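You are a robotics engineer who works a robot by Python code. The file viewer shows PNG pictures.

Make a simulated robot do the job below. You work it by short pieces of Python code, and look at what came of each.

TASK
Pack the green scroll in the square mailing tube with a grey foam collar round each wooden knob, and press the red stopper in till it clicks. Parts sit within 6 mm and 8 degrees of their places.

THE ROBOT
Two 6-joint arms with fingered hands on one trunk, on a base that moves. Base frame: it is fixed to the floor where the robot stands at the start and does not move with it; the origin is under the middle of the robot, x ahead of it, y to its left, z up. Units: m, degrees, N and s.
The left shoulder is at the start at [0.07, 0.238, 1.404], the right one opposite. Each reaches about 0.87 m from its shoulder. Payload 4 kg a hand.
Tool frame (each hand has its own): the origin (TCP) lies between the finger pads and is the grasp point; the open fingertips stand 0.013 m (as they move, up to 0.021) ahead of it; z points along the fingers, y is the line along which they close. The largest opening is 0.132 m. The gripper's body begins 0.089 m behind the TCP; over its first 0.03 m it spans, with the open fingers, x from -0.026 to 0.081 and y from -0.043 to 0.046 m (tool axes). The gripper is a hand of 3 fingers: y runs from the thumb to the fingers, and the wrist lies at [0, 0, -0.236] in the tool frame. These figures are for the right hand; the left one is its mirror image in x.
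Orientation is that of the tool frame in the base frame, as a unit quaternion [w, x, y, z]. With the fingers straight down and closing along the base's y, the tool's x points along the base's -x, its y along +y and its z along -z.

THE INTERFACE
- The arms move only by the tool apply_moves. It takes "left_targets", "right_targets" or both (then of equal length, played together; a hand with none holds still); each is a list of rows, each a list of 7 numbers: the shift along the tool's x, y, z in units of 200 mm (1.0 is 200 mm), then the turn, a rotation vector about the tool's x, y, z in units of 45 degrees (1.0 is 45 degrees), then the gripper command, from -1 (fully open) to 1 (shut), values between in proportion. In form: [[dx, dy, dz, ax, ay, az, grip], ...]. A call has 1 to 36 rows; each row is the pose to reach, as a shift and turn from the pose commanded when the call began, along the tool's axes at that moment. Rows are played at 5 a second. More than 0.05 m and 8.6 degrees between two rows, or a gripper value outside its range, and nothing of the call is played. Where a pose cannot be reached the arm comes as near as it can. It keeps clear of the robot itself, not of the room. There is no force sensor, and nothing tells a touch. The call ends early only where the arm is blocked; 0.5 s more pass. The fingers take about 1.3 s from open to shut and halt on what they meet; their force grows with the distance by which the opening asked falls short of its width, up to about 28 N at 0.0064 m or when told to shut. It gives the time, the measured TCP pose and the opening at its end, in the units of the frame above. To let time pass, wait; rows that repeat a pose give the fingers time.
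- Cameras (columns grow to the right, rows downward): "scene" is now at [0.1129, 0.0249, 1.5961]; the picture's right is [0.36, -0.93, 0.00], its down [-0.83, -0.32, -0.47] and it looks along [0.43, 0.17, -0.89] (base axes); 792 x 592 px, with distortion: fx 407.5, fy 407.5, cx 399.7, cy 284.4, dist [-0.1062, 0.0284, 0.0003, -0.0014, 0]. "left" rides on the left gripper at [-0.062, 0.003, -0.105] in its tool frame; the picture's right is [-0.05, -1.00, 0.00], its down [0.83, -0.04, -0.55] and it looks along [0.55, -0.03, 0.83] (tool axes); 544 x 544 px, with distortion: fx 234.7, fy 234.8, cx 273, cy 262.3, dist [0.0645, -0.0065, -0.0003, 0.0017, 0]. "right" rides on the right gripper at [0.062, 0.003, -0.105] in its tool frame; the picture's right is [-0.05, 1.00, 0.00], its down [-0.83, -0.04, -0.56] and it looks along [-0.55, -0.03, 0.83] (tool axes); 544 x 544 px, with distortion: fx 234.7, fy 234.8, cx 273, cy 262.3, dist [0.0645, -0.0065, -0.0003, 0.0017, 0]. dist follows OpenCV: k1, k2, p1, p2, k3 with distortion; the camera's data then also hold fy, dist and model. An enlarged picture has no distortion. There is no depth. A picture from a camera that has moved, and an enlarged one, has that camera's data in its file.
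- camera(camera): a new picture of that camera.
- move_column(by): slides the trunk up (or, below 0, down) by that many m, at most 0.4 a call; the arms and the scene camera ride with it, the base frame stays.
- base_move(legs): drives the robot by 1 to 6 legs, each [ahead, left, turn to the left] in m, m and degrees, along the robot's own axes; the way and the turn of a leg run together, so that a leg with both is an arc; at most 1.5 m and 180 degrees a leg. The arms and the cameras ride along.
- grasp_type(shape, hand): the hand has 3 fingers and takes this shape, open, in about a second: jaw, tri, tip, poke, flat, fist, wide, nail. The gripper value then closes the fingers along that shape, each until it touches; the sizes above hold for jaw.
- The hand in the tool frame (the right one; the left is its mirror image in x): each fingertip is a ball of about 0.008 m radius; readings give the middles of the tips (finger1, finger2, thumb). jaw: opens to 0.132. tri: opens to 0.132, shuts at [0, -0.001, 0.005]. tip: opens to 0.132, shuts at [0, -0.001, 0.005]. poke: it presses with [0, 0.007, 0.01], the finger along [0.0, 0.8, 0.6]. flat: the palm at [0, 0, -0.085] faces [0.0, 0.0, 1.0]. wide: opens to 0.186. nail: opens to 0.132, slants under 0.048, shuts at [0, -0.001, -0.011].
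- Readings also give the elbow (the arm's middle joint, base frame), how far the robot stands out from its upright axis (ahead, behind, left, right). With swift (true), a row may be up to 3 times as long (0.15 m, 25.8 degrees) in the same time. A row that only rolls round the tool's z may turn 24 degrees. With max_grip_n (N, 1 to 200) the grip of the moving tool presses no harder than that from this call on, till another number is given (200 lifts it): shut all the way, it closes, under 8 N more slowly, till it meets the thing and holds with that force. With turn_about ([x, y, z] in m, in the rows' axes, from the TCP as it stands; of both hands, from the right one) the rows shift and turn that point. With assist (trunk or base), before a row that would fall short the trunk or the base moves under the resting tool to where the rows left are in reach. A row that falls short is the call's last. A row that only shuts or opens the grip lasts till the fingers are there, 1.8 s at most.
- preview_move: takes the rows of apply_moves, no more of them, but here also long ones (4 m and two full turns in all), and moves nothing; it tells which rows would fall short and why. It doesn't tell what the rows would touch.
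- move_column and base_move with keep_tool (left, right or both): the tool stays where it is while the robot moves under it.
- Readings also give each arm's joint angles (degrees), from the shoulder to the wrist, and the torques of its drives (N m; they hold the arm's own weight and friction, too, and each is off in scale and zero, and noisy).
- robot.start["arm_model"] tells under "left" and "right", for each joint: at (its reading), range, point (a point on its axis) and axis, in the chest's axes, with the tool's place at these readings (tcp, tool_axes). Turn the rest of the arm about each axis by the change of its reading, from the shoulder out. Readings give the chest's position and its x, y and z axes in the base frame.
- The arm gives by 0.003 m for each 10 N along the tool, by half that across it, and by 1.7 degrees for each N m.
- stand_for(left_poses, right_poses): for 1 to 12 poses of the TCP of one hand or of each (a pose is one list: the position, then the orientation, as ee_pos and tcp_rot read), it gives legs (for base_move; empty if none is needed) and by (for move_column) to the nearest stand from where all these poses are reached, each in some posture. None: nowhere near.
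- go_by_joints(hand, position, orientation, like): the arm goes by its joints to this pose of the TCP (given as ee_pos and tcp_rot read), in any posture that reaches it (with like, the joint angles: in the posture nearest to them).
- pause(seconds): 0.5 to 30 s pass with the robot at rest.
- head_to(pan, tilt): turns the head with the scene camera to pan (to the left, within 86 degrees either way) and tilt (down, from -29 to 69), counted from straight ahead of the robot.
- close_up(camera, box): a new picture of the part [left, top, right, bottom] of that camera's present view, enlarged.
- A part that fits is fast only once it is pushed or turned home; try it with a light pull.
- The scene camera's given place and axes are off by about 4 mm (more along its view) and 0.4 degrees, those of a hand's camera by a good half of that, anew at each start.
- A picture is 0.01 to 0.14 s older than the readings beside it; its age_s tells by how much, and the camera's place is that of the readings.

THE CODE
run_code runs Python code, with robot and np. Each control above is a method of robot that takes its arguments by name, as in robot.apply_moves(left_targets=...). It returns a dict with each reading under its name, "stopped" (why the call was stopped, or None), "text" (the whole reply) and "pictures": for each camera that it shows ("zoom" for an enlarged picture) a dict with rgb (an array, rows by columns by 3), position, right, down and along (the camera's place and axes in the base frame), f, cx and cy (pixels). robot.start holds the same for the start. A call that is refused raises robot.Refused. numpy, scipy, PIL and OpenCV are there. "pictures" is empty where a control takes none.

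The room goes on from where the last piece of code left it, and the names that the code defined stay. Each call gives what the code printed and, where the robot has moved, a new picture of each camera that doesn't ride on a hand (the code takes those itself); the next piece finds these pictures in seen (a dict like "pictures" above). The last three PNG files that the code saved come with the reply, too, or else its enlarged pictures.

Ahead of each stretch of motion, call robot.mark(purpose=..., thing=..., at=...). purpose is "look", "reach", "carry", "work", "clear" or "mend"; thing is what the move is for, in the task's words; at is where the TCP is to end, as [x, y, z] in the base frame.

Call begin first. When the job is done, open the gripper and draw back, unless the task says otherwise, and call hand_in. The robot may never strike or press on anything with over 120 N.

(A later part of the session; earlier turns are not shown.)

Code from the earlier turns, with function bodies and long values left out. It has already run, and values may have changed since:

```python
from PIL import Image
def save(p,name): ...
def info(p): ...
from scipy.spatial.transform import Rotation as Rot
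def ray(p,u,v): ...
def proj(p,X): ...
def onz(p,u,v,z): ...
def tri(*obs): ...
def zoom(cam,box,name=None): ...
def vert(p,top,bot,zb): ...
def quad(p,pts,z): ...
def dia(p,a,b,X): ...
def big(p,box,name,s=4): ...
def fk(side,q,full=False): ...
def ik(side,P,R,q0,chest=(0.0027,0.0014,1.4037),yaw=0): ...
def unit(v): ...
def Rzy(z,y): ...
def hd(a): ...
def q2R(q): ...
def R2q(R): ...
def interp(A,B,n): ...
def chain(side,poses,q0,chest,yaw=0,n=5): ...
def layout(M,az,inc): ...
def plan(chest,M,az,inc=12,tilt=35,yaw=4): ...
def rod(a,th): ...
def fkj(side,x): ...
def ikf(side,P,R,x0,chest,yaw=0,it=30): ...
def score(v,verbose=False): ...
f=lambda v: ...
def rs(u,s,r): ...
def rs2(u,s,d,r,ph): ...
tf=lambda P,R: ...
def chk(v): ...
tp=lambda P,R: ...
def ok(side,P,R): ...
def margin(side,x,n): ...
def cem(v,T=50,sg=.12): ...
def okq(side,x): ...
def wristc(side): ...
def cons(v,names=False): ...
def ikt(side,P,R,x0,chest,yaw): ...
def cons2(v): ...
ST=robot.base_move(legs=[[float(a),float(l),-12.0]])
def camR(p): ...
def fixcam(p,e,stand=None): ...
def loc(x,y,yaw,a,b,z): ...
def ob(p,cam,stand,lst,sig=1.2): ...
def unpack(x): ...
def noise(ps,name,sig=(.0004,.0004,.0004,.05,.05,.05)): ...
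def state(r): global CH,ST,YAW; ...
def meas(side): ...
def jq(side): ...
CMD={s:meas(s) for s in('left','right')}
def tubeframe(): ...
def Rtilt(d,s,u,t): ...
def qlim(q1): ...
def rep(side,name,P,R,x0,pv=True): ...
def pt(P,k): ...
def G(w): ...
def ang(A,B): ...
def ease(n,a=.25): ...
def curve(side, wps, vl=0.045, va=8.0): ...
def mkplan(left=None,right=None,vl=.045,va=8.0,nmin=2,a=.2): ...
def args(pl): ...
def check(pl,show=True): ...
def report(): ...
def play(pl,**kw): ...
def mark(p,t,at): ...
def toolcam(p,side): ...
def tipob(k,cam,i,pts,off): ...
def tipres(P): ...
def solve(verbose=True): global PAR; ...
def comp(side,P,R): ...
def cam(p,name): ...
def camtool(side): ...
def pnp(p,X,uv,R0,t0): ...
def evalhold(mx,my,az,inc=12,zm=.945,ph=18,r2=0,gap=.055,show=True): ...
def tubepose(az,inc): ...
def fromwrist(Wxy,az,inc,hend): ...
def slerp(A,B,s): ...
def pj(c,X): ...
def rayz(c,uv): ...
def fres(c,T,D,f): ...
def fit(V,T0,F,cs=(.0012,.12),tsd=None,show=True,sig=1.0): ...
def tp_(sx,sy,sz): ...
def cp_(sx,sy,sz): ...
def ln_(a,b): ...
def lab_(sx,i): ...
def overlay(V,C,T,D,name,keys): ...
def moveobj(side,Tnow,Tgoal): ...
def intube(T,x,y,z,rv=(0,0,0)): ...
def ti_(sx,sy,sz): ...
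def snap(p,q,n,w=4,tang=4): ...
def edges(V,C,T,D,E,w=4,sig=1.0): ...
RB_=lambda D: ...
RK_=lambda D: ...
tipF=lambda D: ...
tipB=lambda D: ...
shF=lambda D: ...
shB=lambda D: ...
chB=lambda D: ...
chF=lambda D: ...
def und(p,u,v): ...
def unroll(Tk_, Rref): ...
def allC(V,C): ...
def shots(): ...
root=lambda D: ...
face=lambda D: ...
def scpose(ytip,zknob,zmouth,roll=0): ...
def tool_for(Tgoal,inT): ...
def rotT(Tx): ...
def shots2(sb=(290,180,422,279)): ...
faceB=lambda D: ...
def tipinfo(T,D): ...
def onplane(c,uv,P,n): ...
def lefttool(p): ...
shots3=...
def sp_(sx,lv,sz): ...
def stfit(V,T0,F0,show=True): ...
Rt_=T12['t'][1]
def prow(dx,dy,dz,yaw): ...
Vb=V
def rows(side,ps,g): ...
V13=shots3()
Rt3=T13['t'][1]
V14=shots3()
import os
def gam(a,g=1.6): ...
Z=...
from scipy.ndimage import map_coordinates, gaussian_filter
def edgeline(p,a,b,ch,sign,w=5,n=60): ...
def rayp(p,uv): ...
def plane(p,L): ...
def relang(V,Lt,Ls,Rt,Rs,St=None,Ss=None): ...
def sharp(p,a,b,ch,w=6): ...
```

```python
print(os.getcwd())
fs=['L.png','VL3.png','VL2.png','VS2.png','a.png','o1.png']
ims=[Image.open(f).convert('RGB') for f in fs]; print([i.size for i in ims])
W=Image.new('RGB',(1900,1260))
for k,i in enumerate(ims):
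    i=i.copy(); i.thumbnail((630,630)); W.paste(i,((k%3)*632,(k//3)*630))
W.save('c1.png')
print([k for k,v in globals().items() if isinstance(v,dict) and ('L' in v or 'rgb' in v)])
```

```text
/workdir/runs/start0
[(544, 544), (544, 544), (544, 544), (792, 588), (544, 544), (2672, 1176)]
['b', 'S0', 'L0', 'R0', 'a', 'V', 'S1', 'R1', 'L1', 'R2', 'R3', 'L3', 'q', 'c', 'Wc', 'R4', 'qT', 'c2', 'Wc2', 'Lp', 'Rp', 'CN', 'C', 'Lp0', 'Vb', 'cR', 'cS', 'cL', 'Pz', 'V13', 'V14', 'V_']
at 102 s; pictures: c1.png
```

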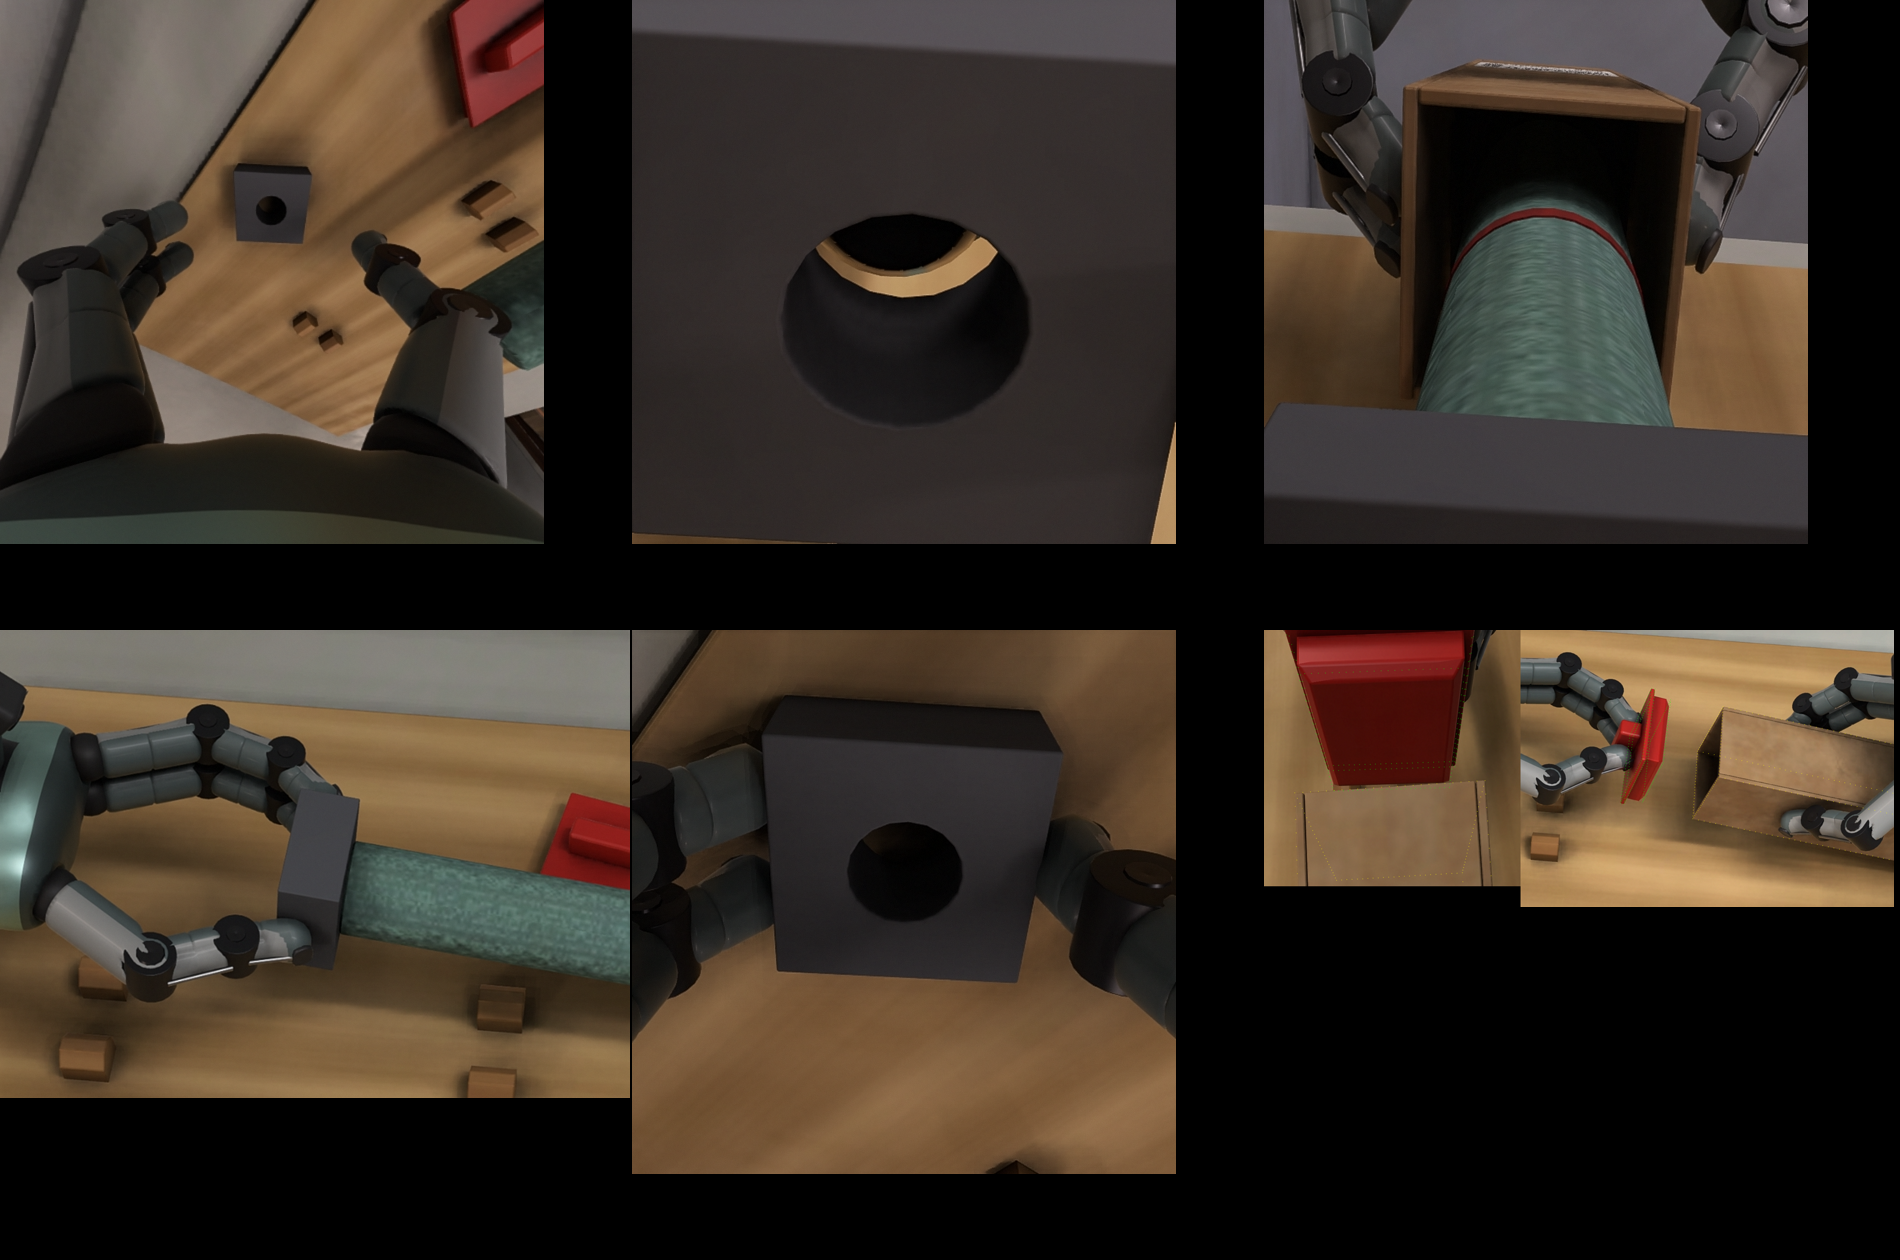

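```python
a_=np.array(Image.open('VL2.png').convert('RGB')).astype(float)/255
Image.fromarray((np.clip(a_**.5*1.3,0,1)*255).astype(np.uint8)[50:420,120:460]).resize((1360,1480),Image.BICUBIC).save('c1.png')
a_=np.array(Image.open('o1.png').convert('RGB')).astype(float)/255
Image.fromarray((np.clip(a_**.7*1.2,0,1)*255).astype(np.uint8)[0:900,0:2200]).resize((1956,800),Image.BICUBIC).save('c2.png')
print(sorted(os.listdir('.'))[:200])
```

```text
['.link', '.mark', '.new', '.shown', 'L.png', 'L0.png', 'L1.png', 'L3.png', 'Lc.png', 'R.png', 'R0.png', 'R1.png', 'R2.png', 'R3.png', 'R4.png', 'Rc.png', 'Rl.png', 'VL.png', 'VL2.png', 'VL3.png', 'VR.png', 'VR2.png', 'VS.png', 'VS2.png', 'W2kn.png', 'W2lab.png', 'W2st.png', 'W3c.png', 'W3kn.png', 'W3m.png', 'YRb.png', 'YRm.png', 'Yc.png', 'Yfar.png', 'Ym.png', 'Yst.png', 'Ytxt.png', 'a.png', 'a1.png', 'a2.png', 'a3.png', 'b.png', 'b1.png', 'b2.png', 'b3.png', 'base.png', 'bl.png', 'br.png', 'c.png', 'c1.png', 'c2.png', 'c3.png', 'cmp.png', 'cor.png', 'far.png', 'ft.png', 'mouth.png', 'now.json', 'o1.png', 'o2.png', 'parts.png', 'pics', 'printed.txt', 'sc.png', 'tube.png']
at 102 s; pictures: c1.png, c2.png
```

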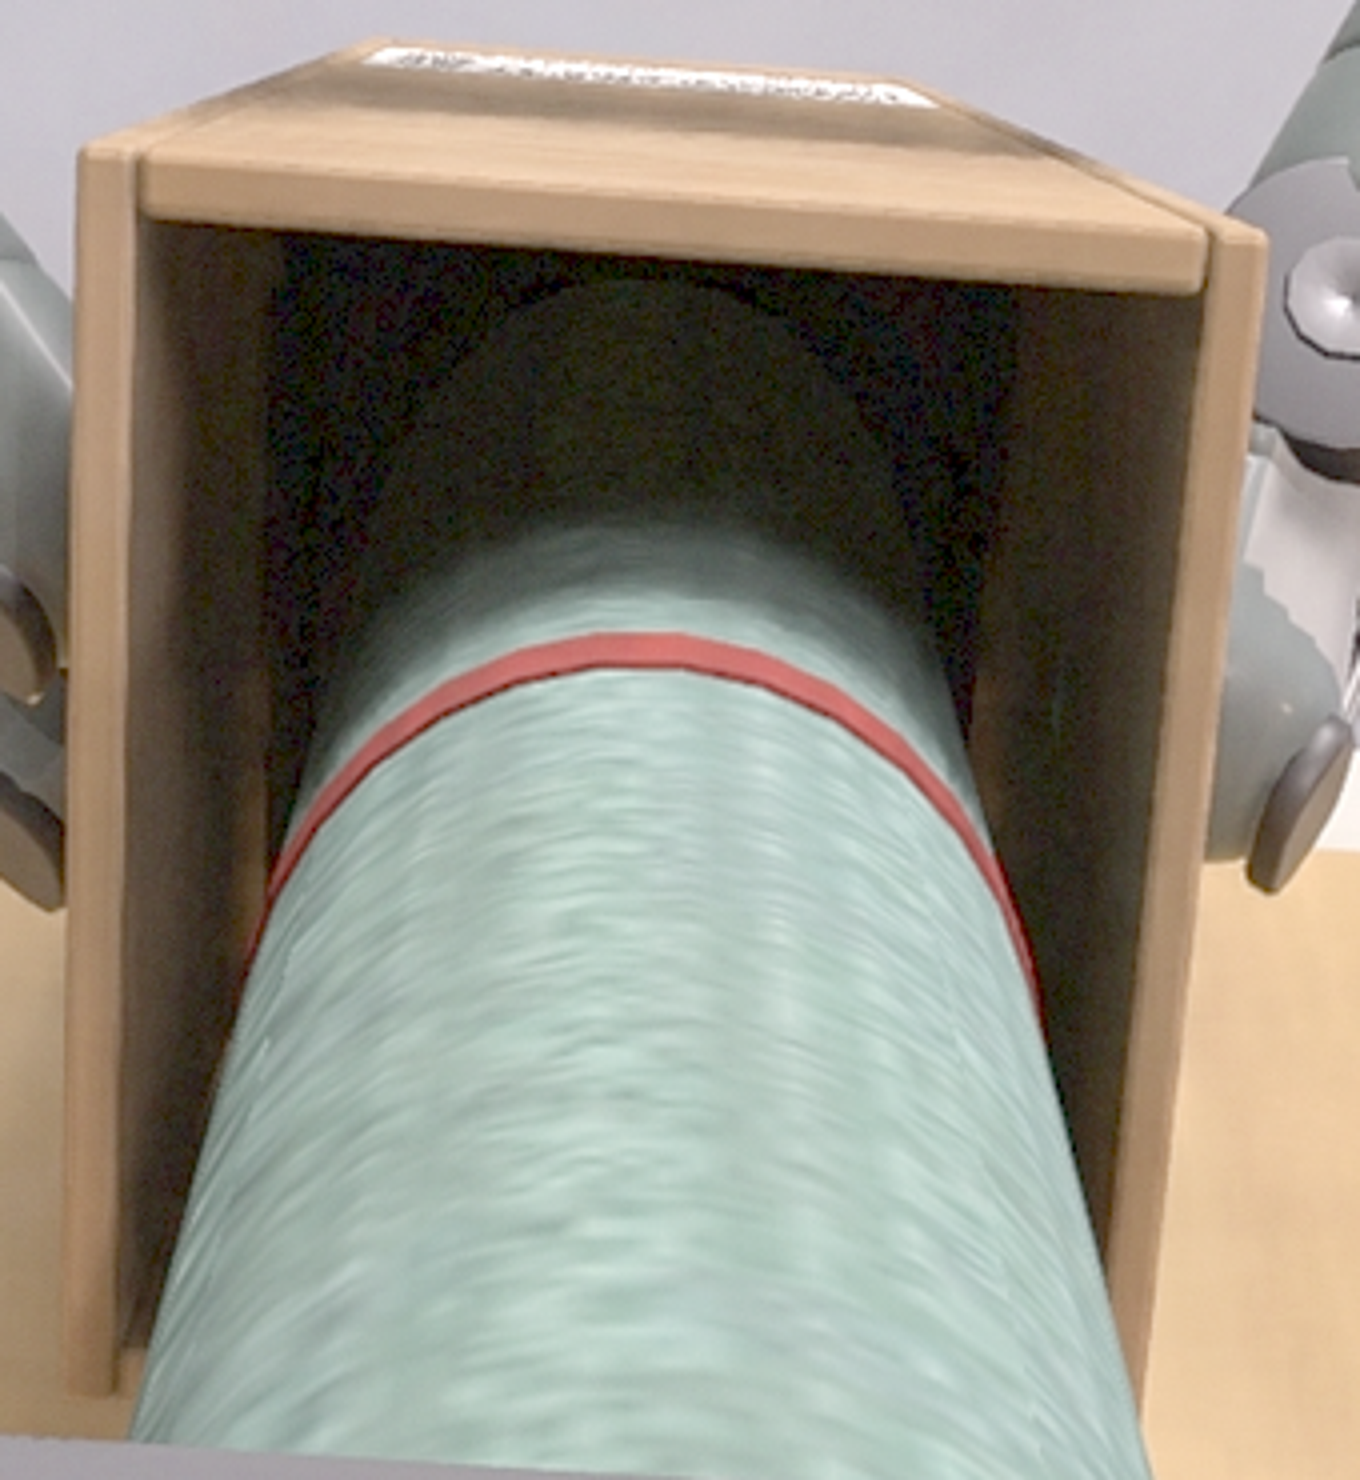

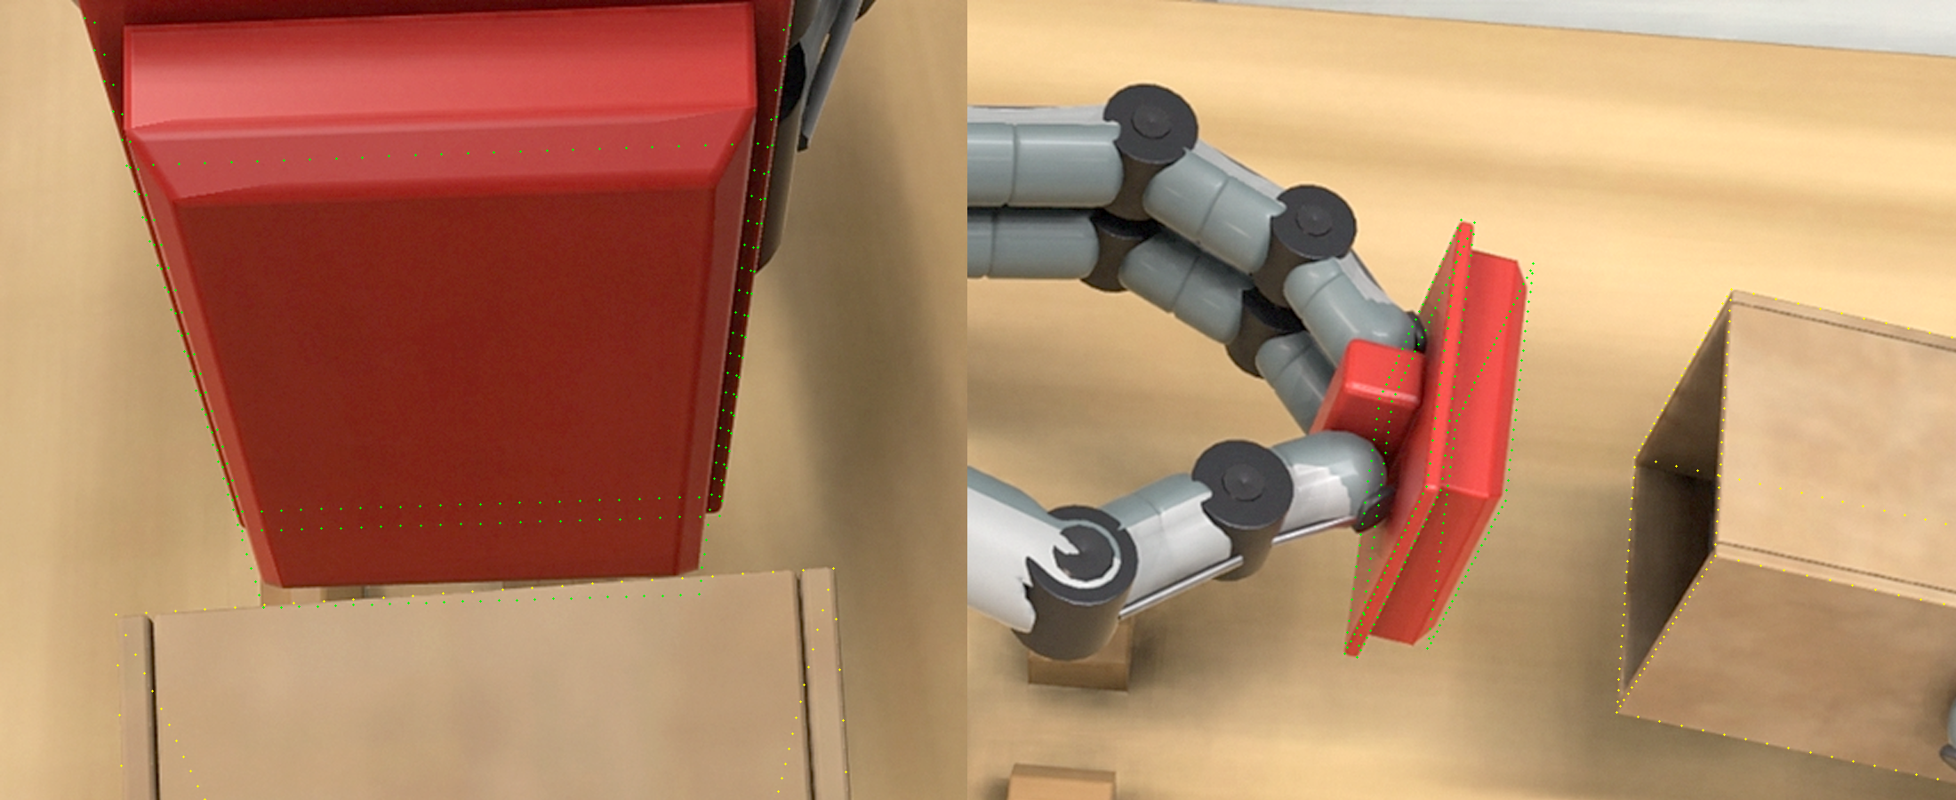

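```python
prs=[prow(-.0005,-.008,0,-1.5),prow(-.001,.0,0,-1.4),prow(-.0025,.007,.0005,-1.2),prow(-.0045,.010,.001,-1.0),prow(-.006,.0105,-.0002,-.9),prow(-.0065,.010,-.0014,-.9),prow(-.0065,.0085,-.0004,-.9)]
mark('mend','red stopper',prs[-1][0])
r=play({'left':prs})
print(r['left_joint torques'],r['right_joint torques'],r['left_fingertips'],r['right_fingertips'])
V15=shots3()
def corners():
    Z={'Ra':zoom('right',[176,62,267,153]),'Rb':zoom('right',[255,55,346,146])}
    Image.fromarray(np.concatenate([gam(Z['Ra']['rgb'])[100:400],gam(Z['Rb']['rgb'])[100:400]],1)).resize((1904,525),Image.BICUBIC).save('c1.png'); return Z
Z15=corners()
```

```text
left at [0.504  0.2414 0.9531] err mm [ 0.2 -0.1  1.6] deg [0.11 0.15 0.31] w 0.0091 q [ 12.7  10.6  63.5  91.5 -77.  -11.7]
right at [0.5117 0.1553 0.9396] err mm [-1.3  0.3 -1.4] deg [0.12 0.4  0.17] w 0.051 q [ 40.3  -8.5  39.2  41.3 -89.4 -12.6]
t 103.7 chest [-0.0343  0.2506  1.4045] stopped None
["left joints allow a turn about the tool's z of: [160.0, -180.0]"]
[9.18, -0.54, 0.89, 5.37, 0.99, -1.34, 0.0] [17.07, -4.88, -0.32, 6.27, 1.63, 0.69, 0.11] [[-0.0117, 0.011, 0.0037], [0.0118, 0.0098, 0.0058], [0.0006, -0.0105, 0.0029]] [[0.0122, 0.0316, 0.0057], [-0.0122, 0.0315, 0.0049], [-0.0002, -0.0352, 0.0043]]
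at 104 s; pictures: scene, VR.png, VS.png, c1.png
```

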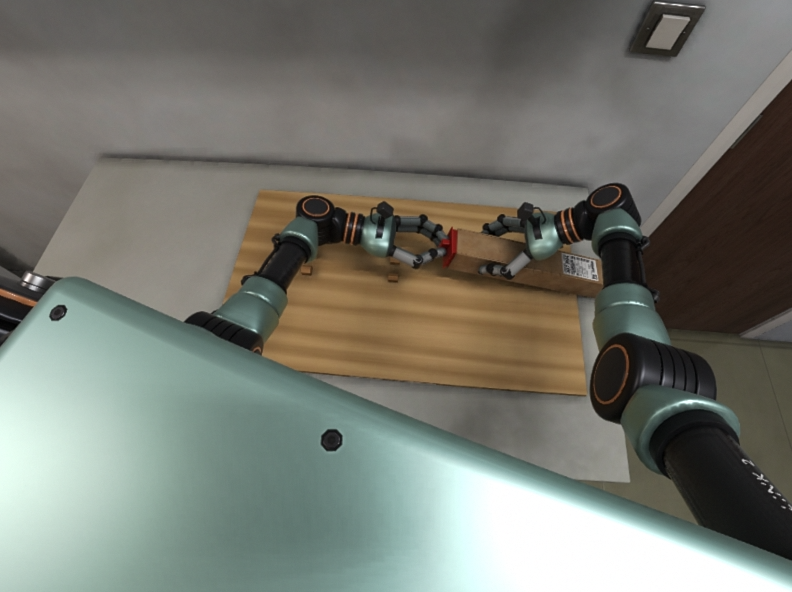

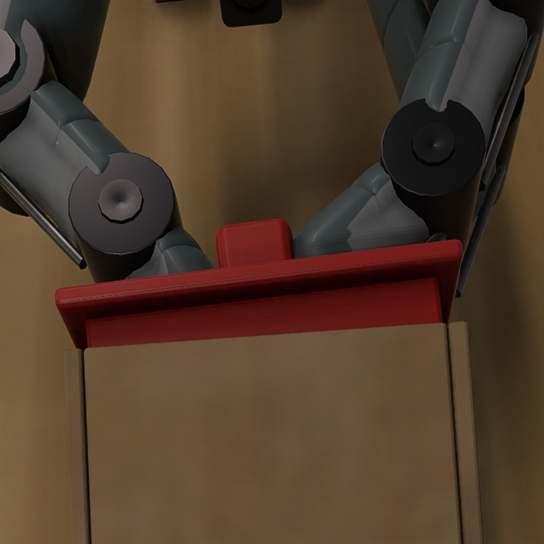

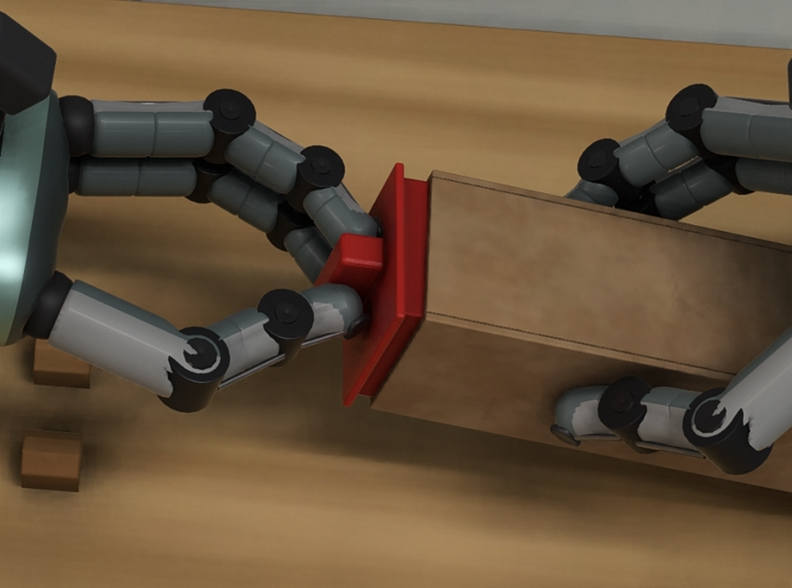

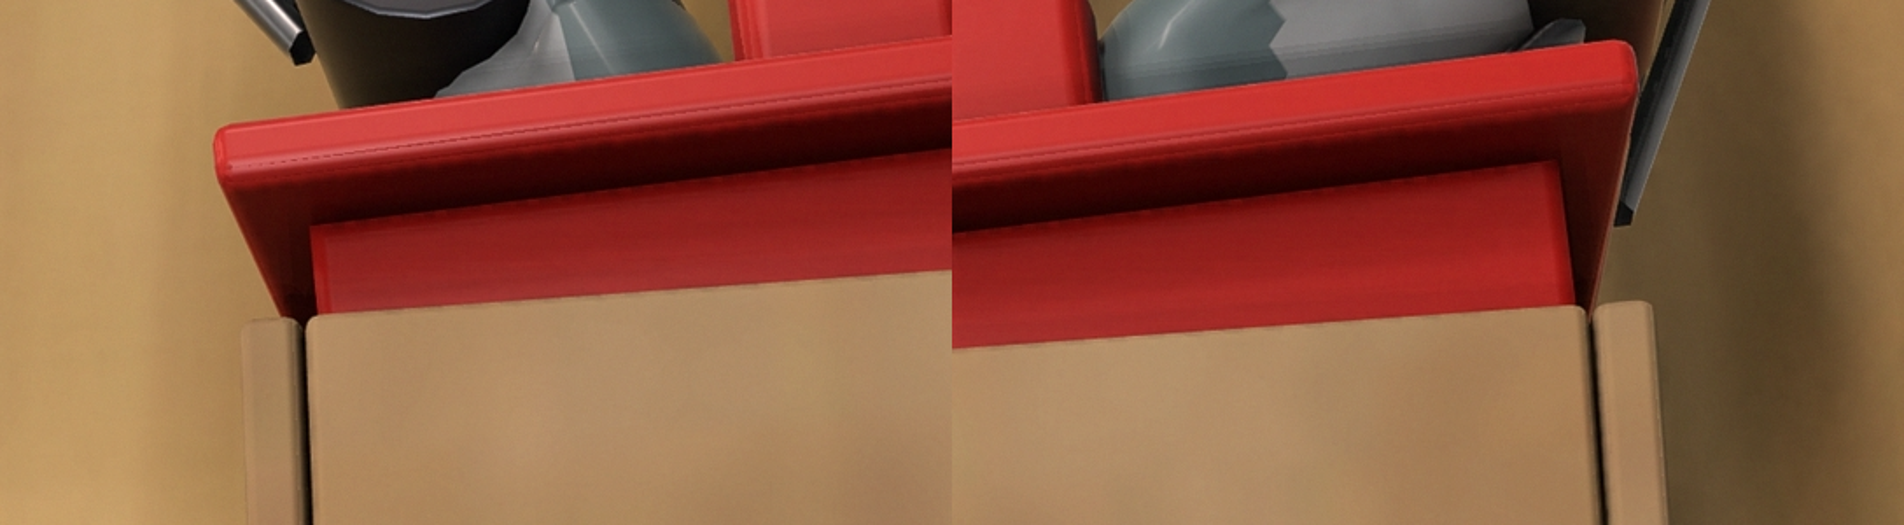

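```python
PR0,RR0=CMD['right']
def rrow(F):
    return (PR0+Rt_@np.array([0,.0006*F,.00004*F]),Rot.from_rotvec(np.radians([.04*F,0,.04*F])).as_matrix()@RR0,1.)
g24=G(.024); print(g24)
def lrow(F,g,ex=0): return prow(-.001,.0115-.00057*F-ex,0,-1-.03*F)[:2]+(g,)
pl={'left':[lrow(F,g24) for F in(4,10,17,24,30,35,45,55)],'right':[rrow(F) for F in(4,10,17,24,30,35,45,55)]}
check(pl)
save(V15['L'],'c2.png')
```

```text
0.6363636363636364
l [0.509 0.242 0.952] [ 15.  10.  60.  92. -78. -13.   0.  20.]
l [0.51  0.239 0.951] [ 15.  10.  59.  91. -78. -13.   0.  19.]
l [0.51  0.235 0.95 ] [ 16.  10.  59.  91. -78. -14.   0.  19.]
l [0.51  0.231 0.95 ] [ 16.   9.  58.  91. -78. -14.   0.  18.]
l [0.51  0.228 0.949] [ 16.   9.  57.  90. -78. -14.   0.  18.]
l [0.511 0.225 0.948] [ 17.   8.  57.  90. -78. -14.   0.  18.]
l [0.511 0.22  0.947] [ 17.   8.  56.  89. -78. -15.   0.  17.]
l [0.511 0.214 0.946] [ 18.   7.  55.  89. -78. -15.   0.  17.]
r [0.513 0.157 0.942] [ 41.  -9.  38.  41. -89. -13.   0.   7.]
r [0.513 0.161 0.943] [ 41.  -9.  38.  41. -89. -13.   0.   7.]
r [0.513 0.165 0.944] [ 41.  -9.  38.  41. -89. -13.   0.   7.]
r [0.513 0.169 0.945] [ 41. -10.  37.  41. -89. -13.   0.   6.]
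r [0.512 0.172 0.946] [ 41. -10.  37.  41. -89. -13.   0.   6.]
r [0.512 0.175 0.947] [ 41. -10.  37.  42. -88. -13.   0.   6.]
r [0.512 0.181 0.948] [ 42. -11.  36.  42. -88. -14.   0.   5.]
r [0.512 0.187 0.95 ] [ 42. -11.  36.  42. -88. -14.   0.   5.]
['every row is in reach']
at 104 s; pictures: scene, c2.png
```

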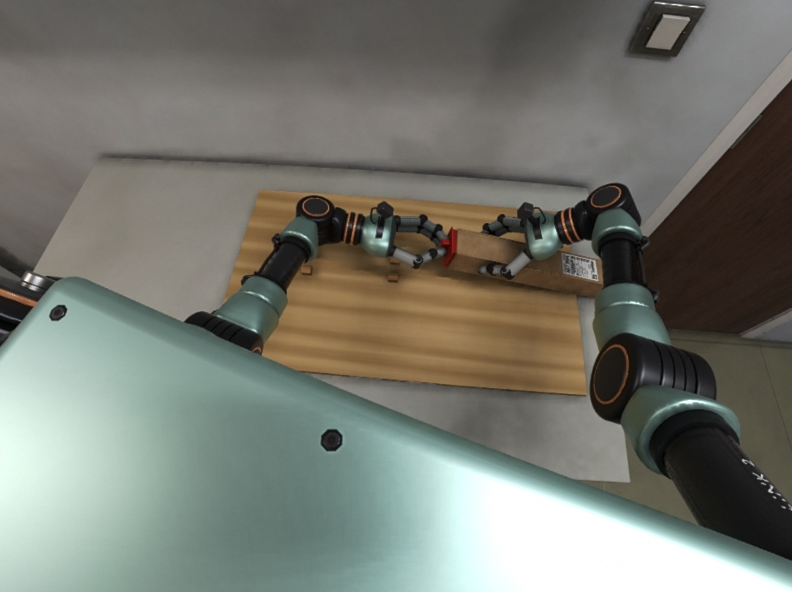

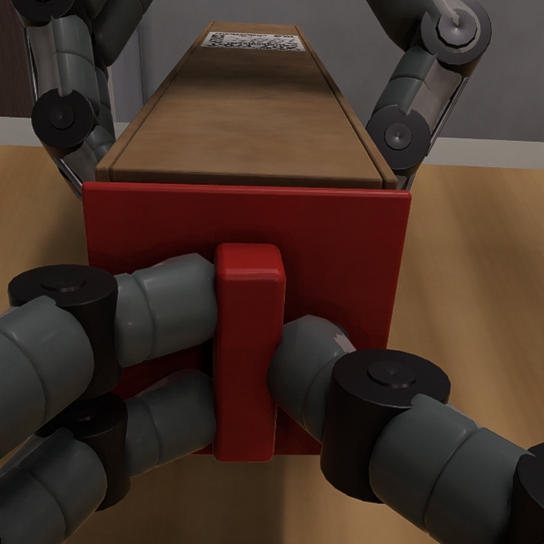

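```python
prs=[prow(-.004,.0095,0,-1),prow(-.0012,.0105,0,-1),prow(-.001,.0105,0,-1)[:2]+(G(.016),),prow(-.001,.0105,0,-1)[:2]+(g24,),lrow(4,g24)]
mark('mend','red stopper',prs[-1][0])
r=play({'left':prs})
print(r['left_joint torques'],r['right_joint torques'],r['left_fingertips'],r['right_fingertips'])
V16=shots3()
```

```text
left at [0.5079 0.2429 0.9533] err mm [-1.5  0.5  1.3] deg [0.05 0.21 0.01] w 0.027 q [ 13.7  10.7  62.1  91.7 -77.7 -12.1]
right at [0.514  0.1524 0.9393] err mm [ 1.  -2.6 -1.7] deg [-0.09  0.23 -0.26] w 0.051 q [ 40.4  -8.5  39.2  41.4 -89.  -12.4]
t 105.7 chest [-0.034   0.2504  1.4045] stopped None
["left joints allow a turn about the tool's z of: [160.0, -180.0]"]
[10.83, 1.28, 0.25, 5.38, 1.01, -0.06, 0.03] [14.41, -5.28, -0.32, 5.73, 1.5, -0.79, 0.06] [[-0.0122, 0.0234, 0.0048], [0.012, 0.0219, 0.0051], [-0.0001, -0.0203, 0.0038]] [[0.0122, 0.0316, 0.0057], [-0.0122, 0.0315, 0.0049], [-0.0003, -0.0353, 0.0041]]
at 106 s; pictures: scene, VL.png, VR.png, VS.png
```

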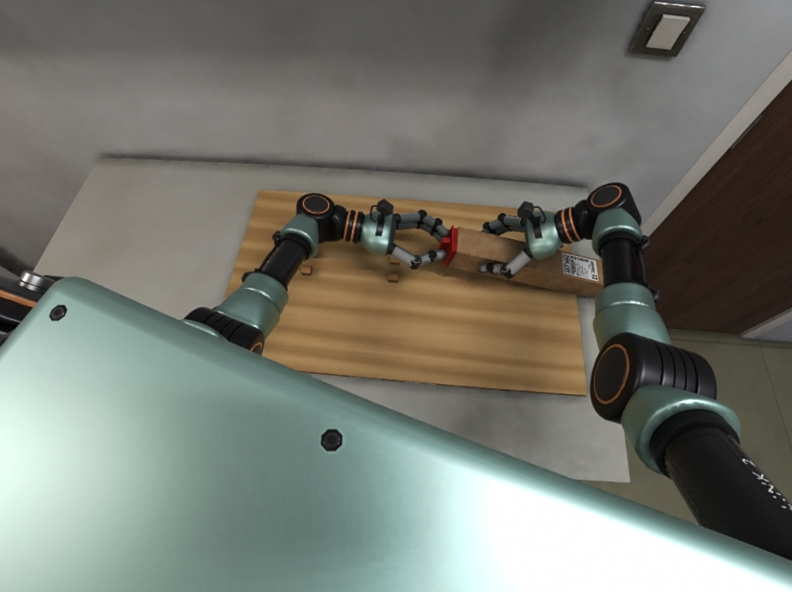

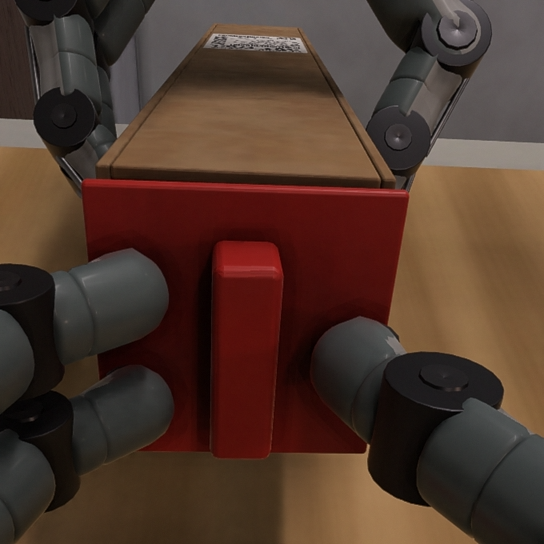

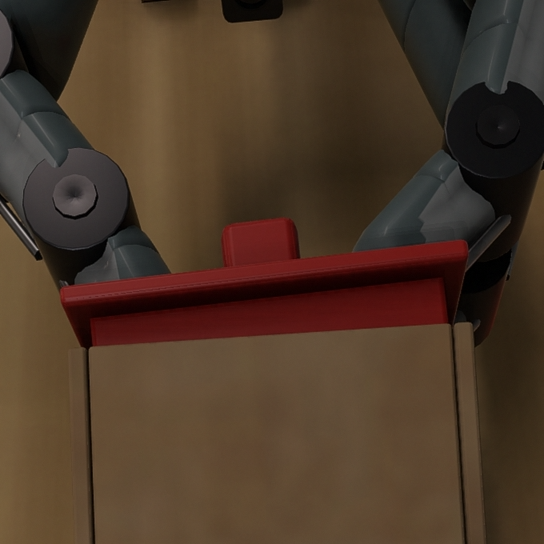

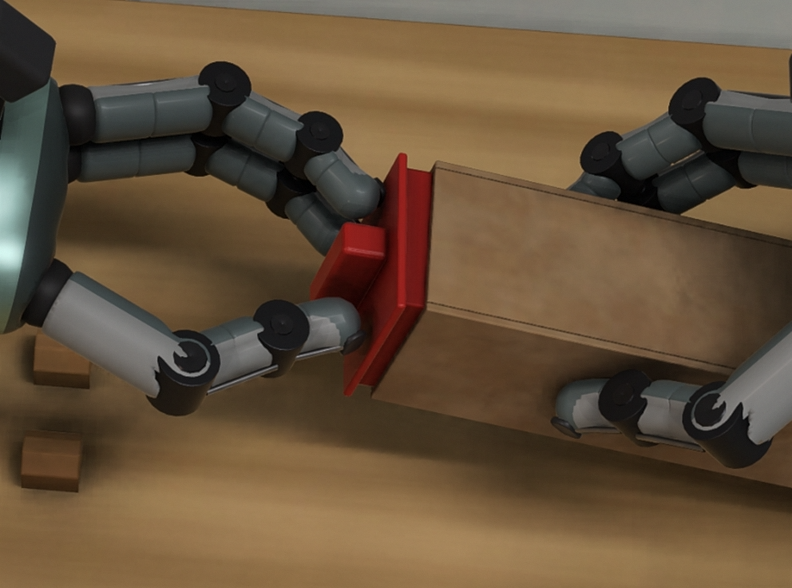

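```python
def lrow(F,g,ex=0): return prow(-.0014,.0105-.00057*F-ex,0,-1-.03*F)[:2]+(g,)
Fs=(6,11,17,23,28,32,35)
pl={'left':[lrow(F,g24) for F in Fs],'right':[rrow(F) for F in Fs]}
mark('work','red stopper',pl['left'][-1][0])
r=play(pl)
print(r['left_joint torques'],r['right_joint torques'],r['left_fingertips'],r['right_fingertips'])
V17=shots3()
```

```text
left at [0.5108 0.2379 0.952 ] err mm [ 0.6 13.8  3.9] deg [ 0.14 -0.09  0.4 ] w 0.0237 q [ 14.9  10.   60.3  91.  -78.1 -12.9]
right at [0.5123 0.1549 0.9415] err mm [  0.  -20.3  -5.1] deg [-1.82  0.28 -1.01] w 0.0513 q [ 40.5  -8.9  39.3  40.7 -89.4 -12.5]
t 107.6 chest [-0.0339  0.2503  1.4044] stopped None
["left joints allow a turn about the tool's z of: [160.0, -180.0]", "right joints allow a turn about the tool's z of: [180.0, -160.0]"]
[11.42, -13.68, 0.72, 4.49, 0.32, 0.1, 0.18] [16.32, -29.68, -0.17, 5.94, 7.71, -2.2, -0.01] [[-0.0123, 0.0114, 0.0005], [0.0128, 0.011, 0.0009], [0.0, -0.0142, 0.0013]] [[0.0123, 0.0329, 0.0043], [-0.0122, 0.0315, 0.0049], [-0.0006, -0.0353, 0.0036]]
at 108 s; pictures: scene, VL.png, VR.png, VS.png
```

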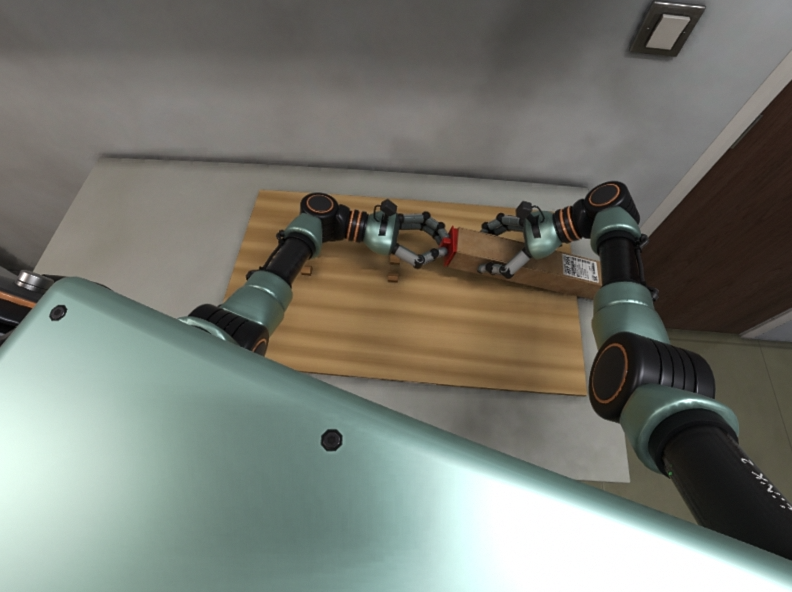

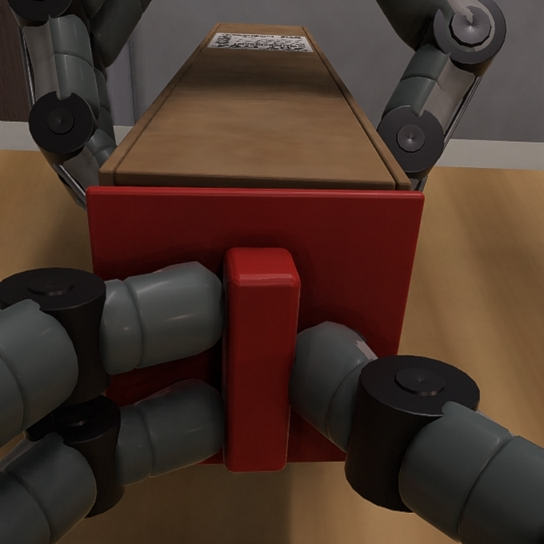

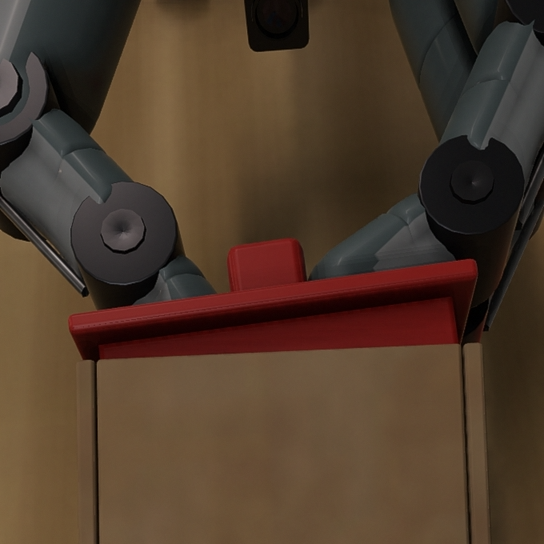

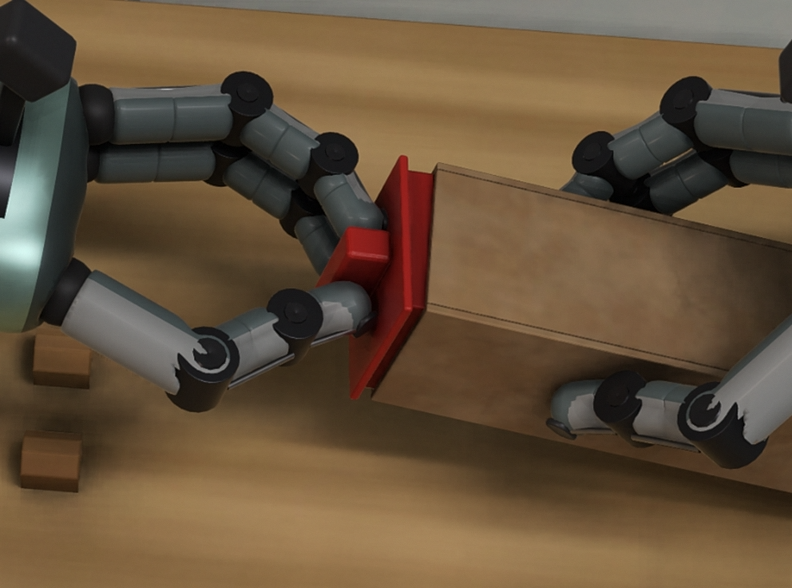

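```python
Z17={'Ra':zoom('right',[183,68,274,159]),'Rb':zoom('right',[262,61,353,152])}
Image.fromarray(np.concatenate([gam(Z17['Ra']['rgb'])[100:400],gam(Z17['Rb']['rgb'])[100:400]],1)).resize((1904,525),Image.BICUBIC).save('c1.png')
S17=zoom('scene',[390,200,522,299])
Image.fromarray(gam(S17['rgb'])[140:430,290:450]).resize((800,1450),Image.BICUBIC).save('c3.png')
save(zoom('right',[0,0,544,544]),'c2.png')
print(Rt3.T@(np.array(V15['R']['position'])-np.array([.509,.218,.947])))
```

```text
[ 0.0042 -0.0787  0.1277]
at 108 s; pictures: c1.png, c3.png, c2.png
```

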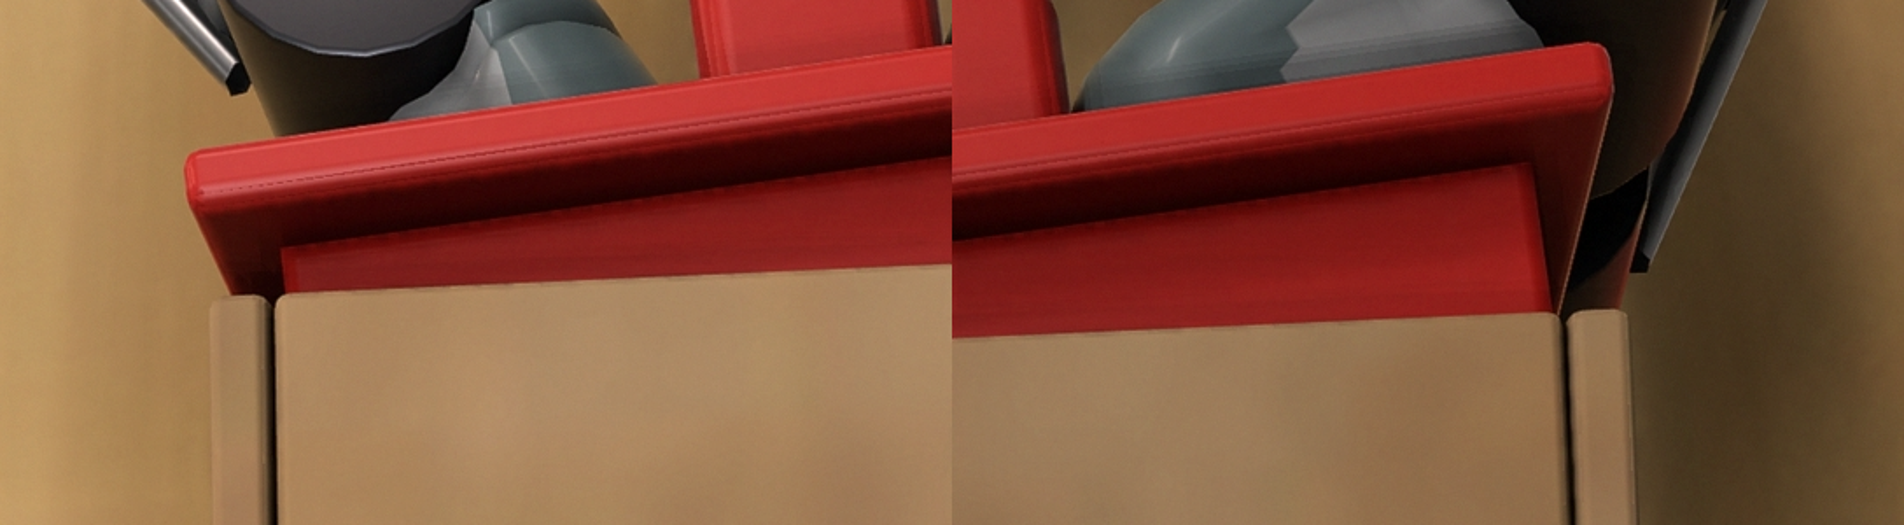

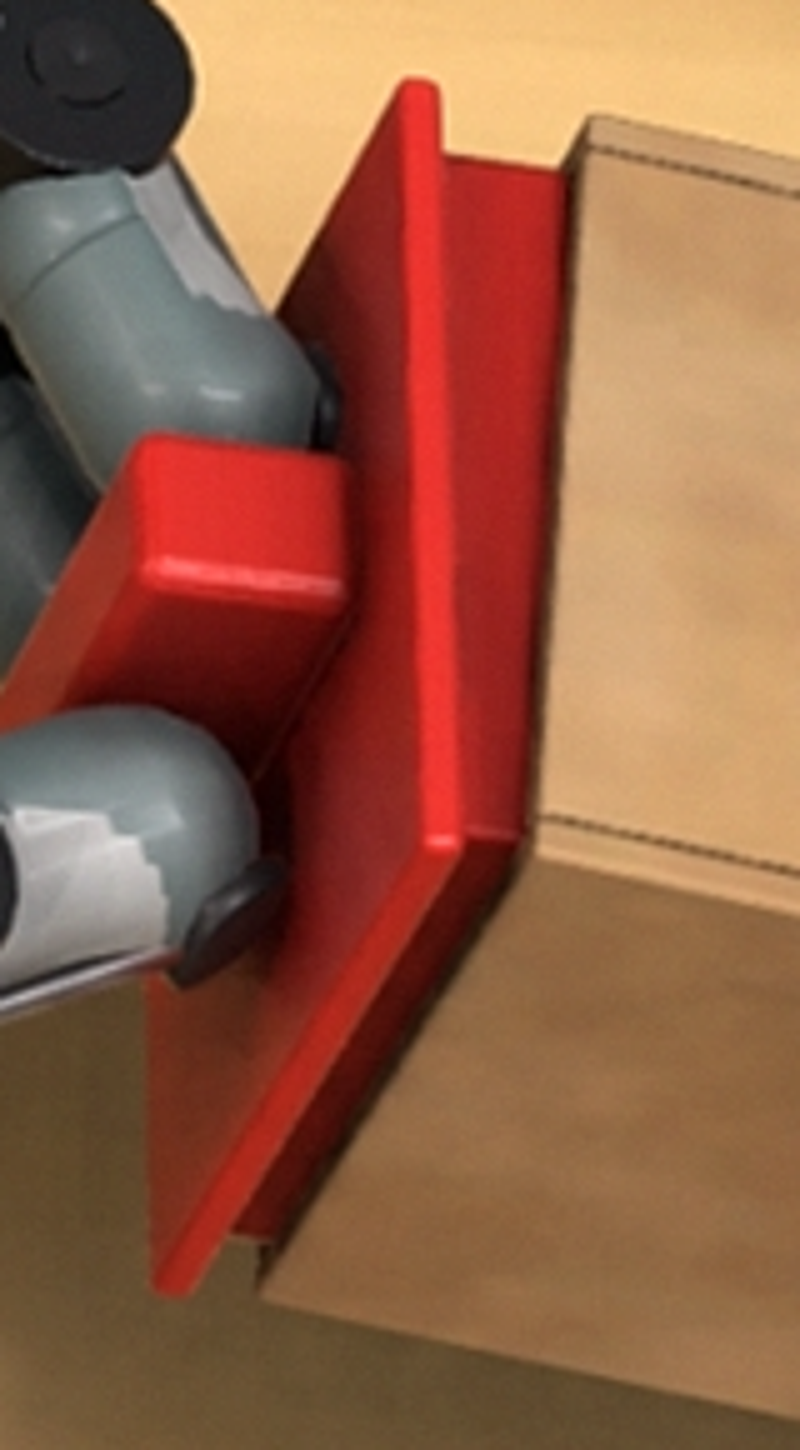

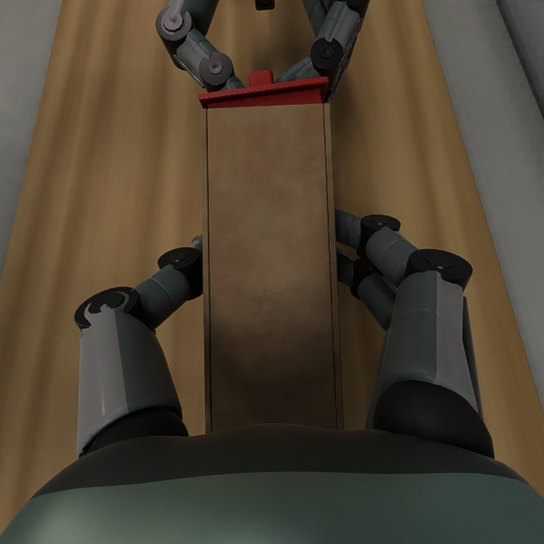

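```python
def lr(F,th,ts,g=1.,bias=0.,y0=.0075,dz=0.):
    # th hand yaw, ts expected stopper yaw (deg); far edge stays put
    dx=.0004-.017*np.radians(ts)+.025*np.radians(th)+bias
    dy=y0-.00057*F+.014*np.radians(3.5-th)+.0115*np.radians(5.2-ts)
    return prow(dx,dy,dz,th)[:2]+(g,)
L_=[lr(26,-1,5.2,g24),lr(15,1,5.2,G(.02)),lr(6,2.7,5.2,G(.016)),lr(2,3.5,5.2,G(.014)),lr(2,3.5,5.2,1.),lr(2,2.5,4.6),lr(2,1,3.4),lr(2,-.5,2.1),lr(2.5,-1.5,1.3)]
R_=[rrow(F) for F in(26,15,6,2,2,2,2,2,2.5)]
pl={'left':L_,'right':R_}
mark('mend','red stopper',L_[-1][0])
r=play(pl)
def info():
    print(ST['left_joint torques'],ST['right_joint torques'],ST['left_fingertips'],ST['right_fingertips'])
info(); V18=shots3()
```

```text
left at [0.5092 0.2406 0.9536] err mm [-0.8 -0.7  1.9] deg [-0.16 -0.07  0.14] w 0.0178 q [ 14.1  10.5  61.4  91.8 -77.9 -12.7]
right at [0.5119 0.1547 0.9416] err mm [-1.1 -1.7  0.2] deg [ 0.   -0.08 -0.06] w 0.0516 q [ 39.8  -8.7  40.2  41.3 -89.3 -12.5]
t 109.8 chest [-0.034   0.2503  1.4045] stopped None
["left joints allow a turn about the tool's z of: [160.0, -180.0]", "right joints allow a turn about the tool's z of: [180.0, -160.0]"]
[10.47, 2.28, 1.14, 5.98, 1.21, -0.52, 0.13] [14.17, -4.28, -0.29, 5.53, 0.96, -0.17, 0.13] [[-0.0121, 0.011, 0.0031], [0.0126, 0.0113, 0.0022], [0.0007, -0.0119, 0.0011]] [[0.0127, 0.0316, 0.0045], [-0.0122, 0.0315, 0.0049], [-0.0006, -0.0353, 0.0036]]
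at 110 s; pictures: scene, VL.png, VR.png, VS.png
```

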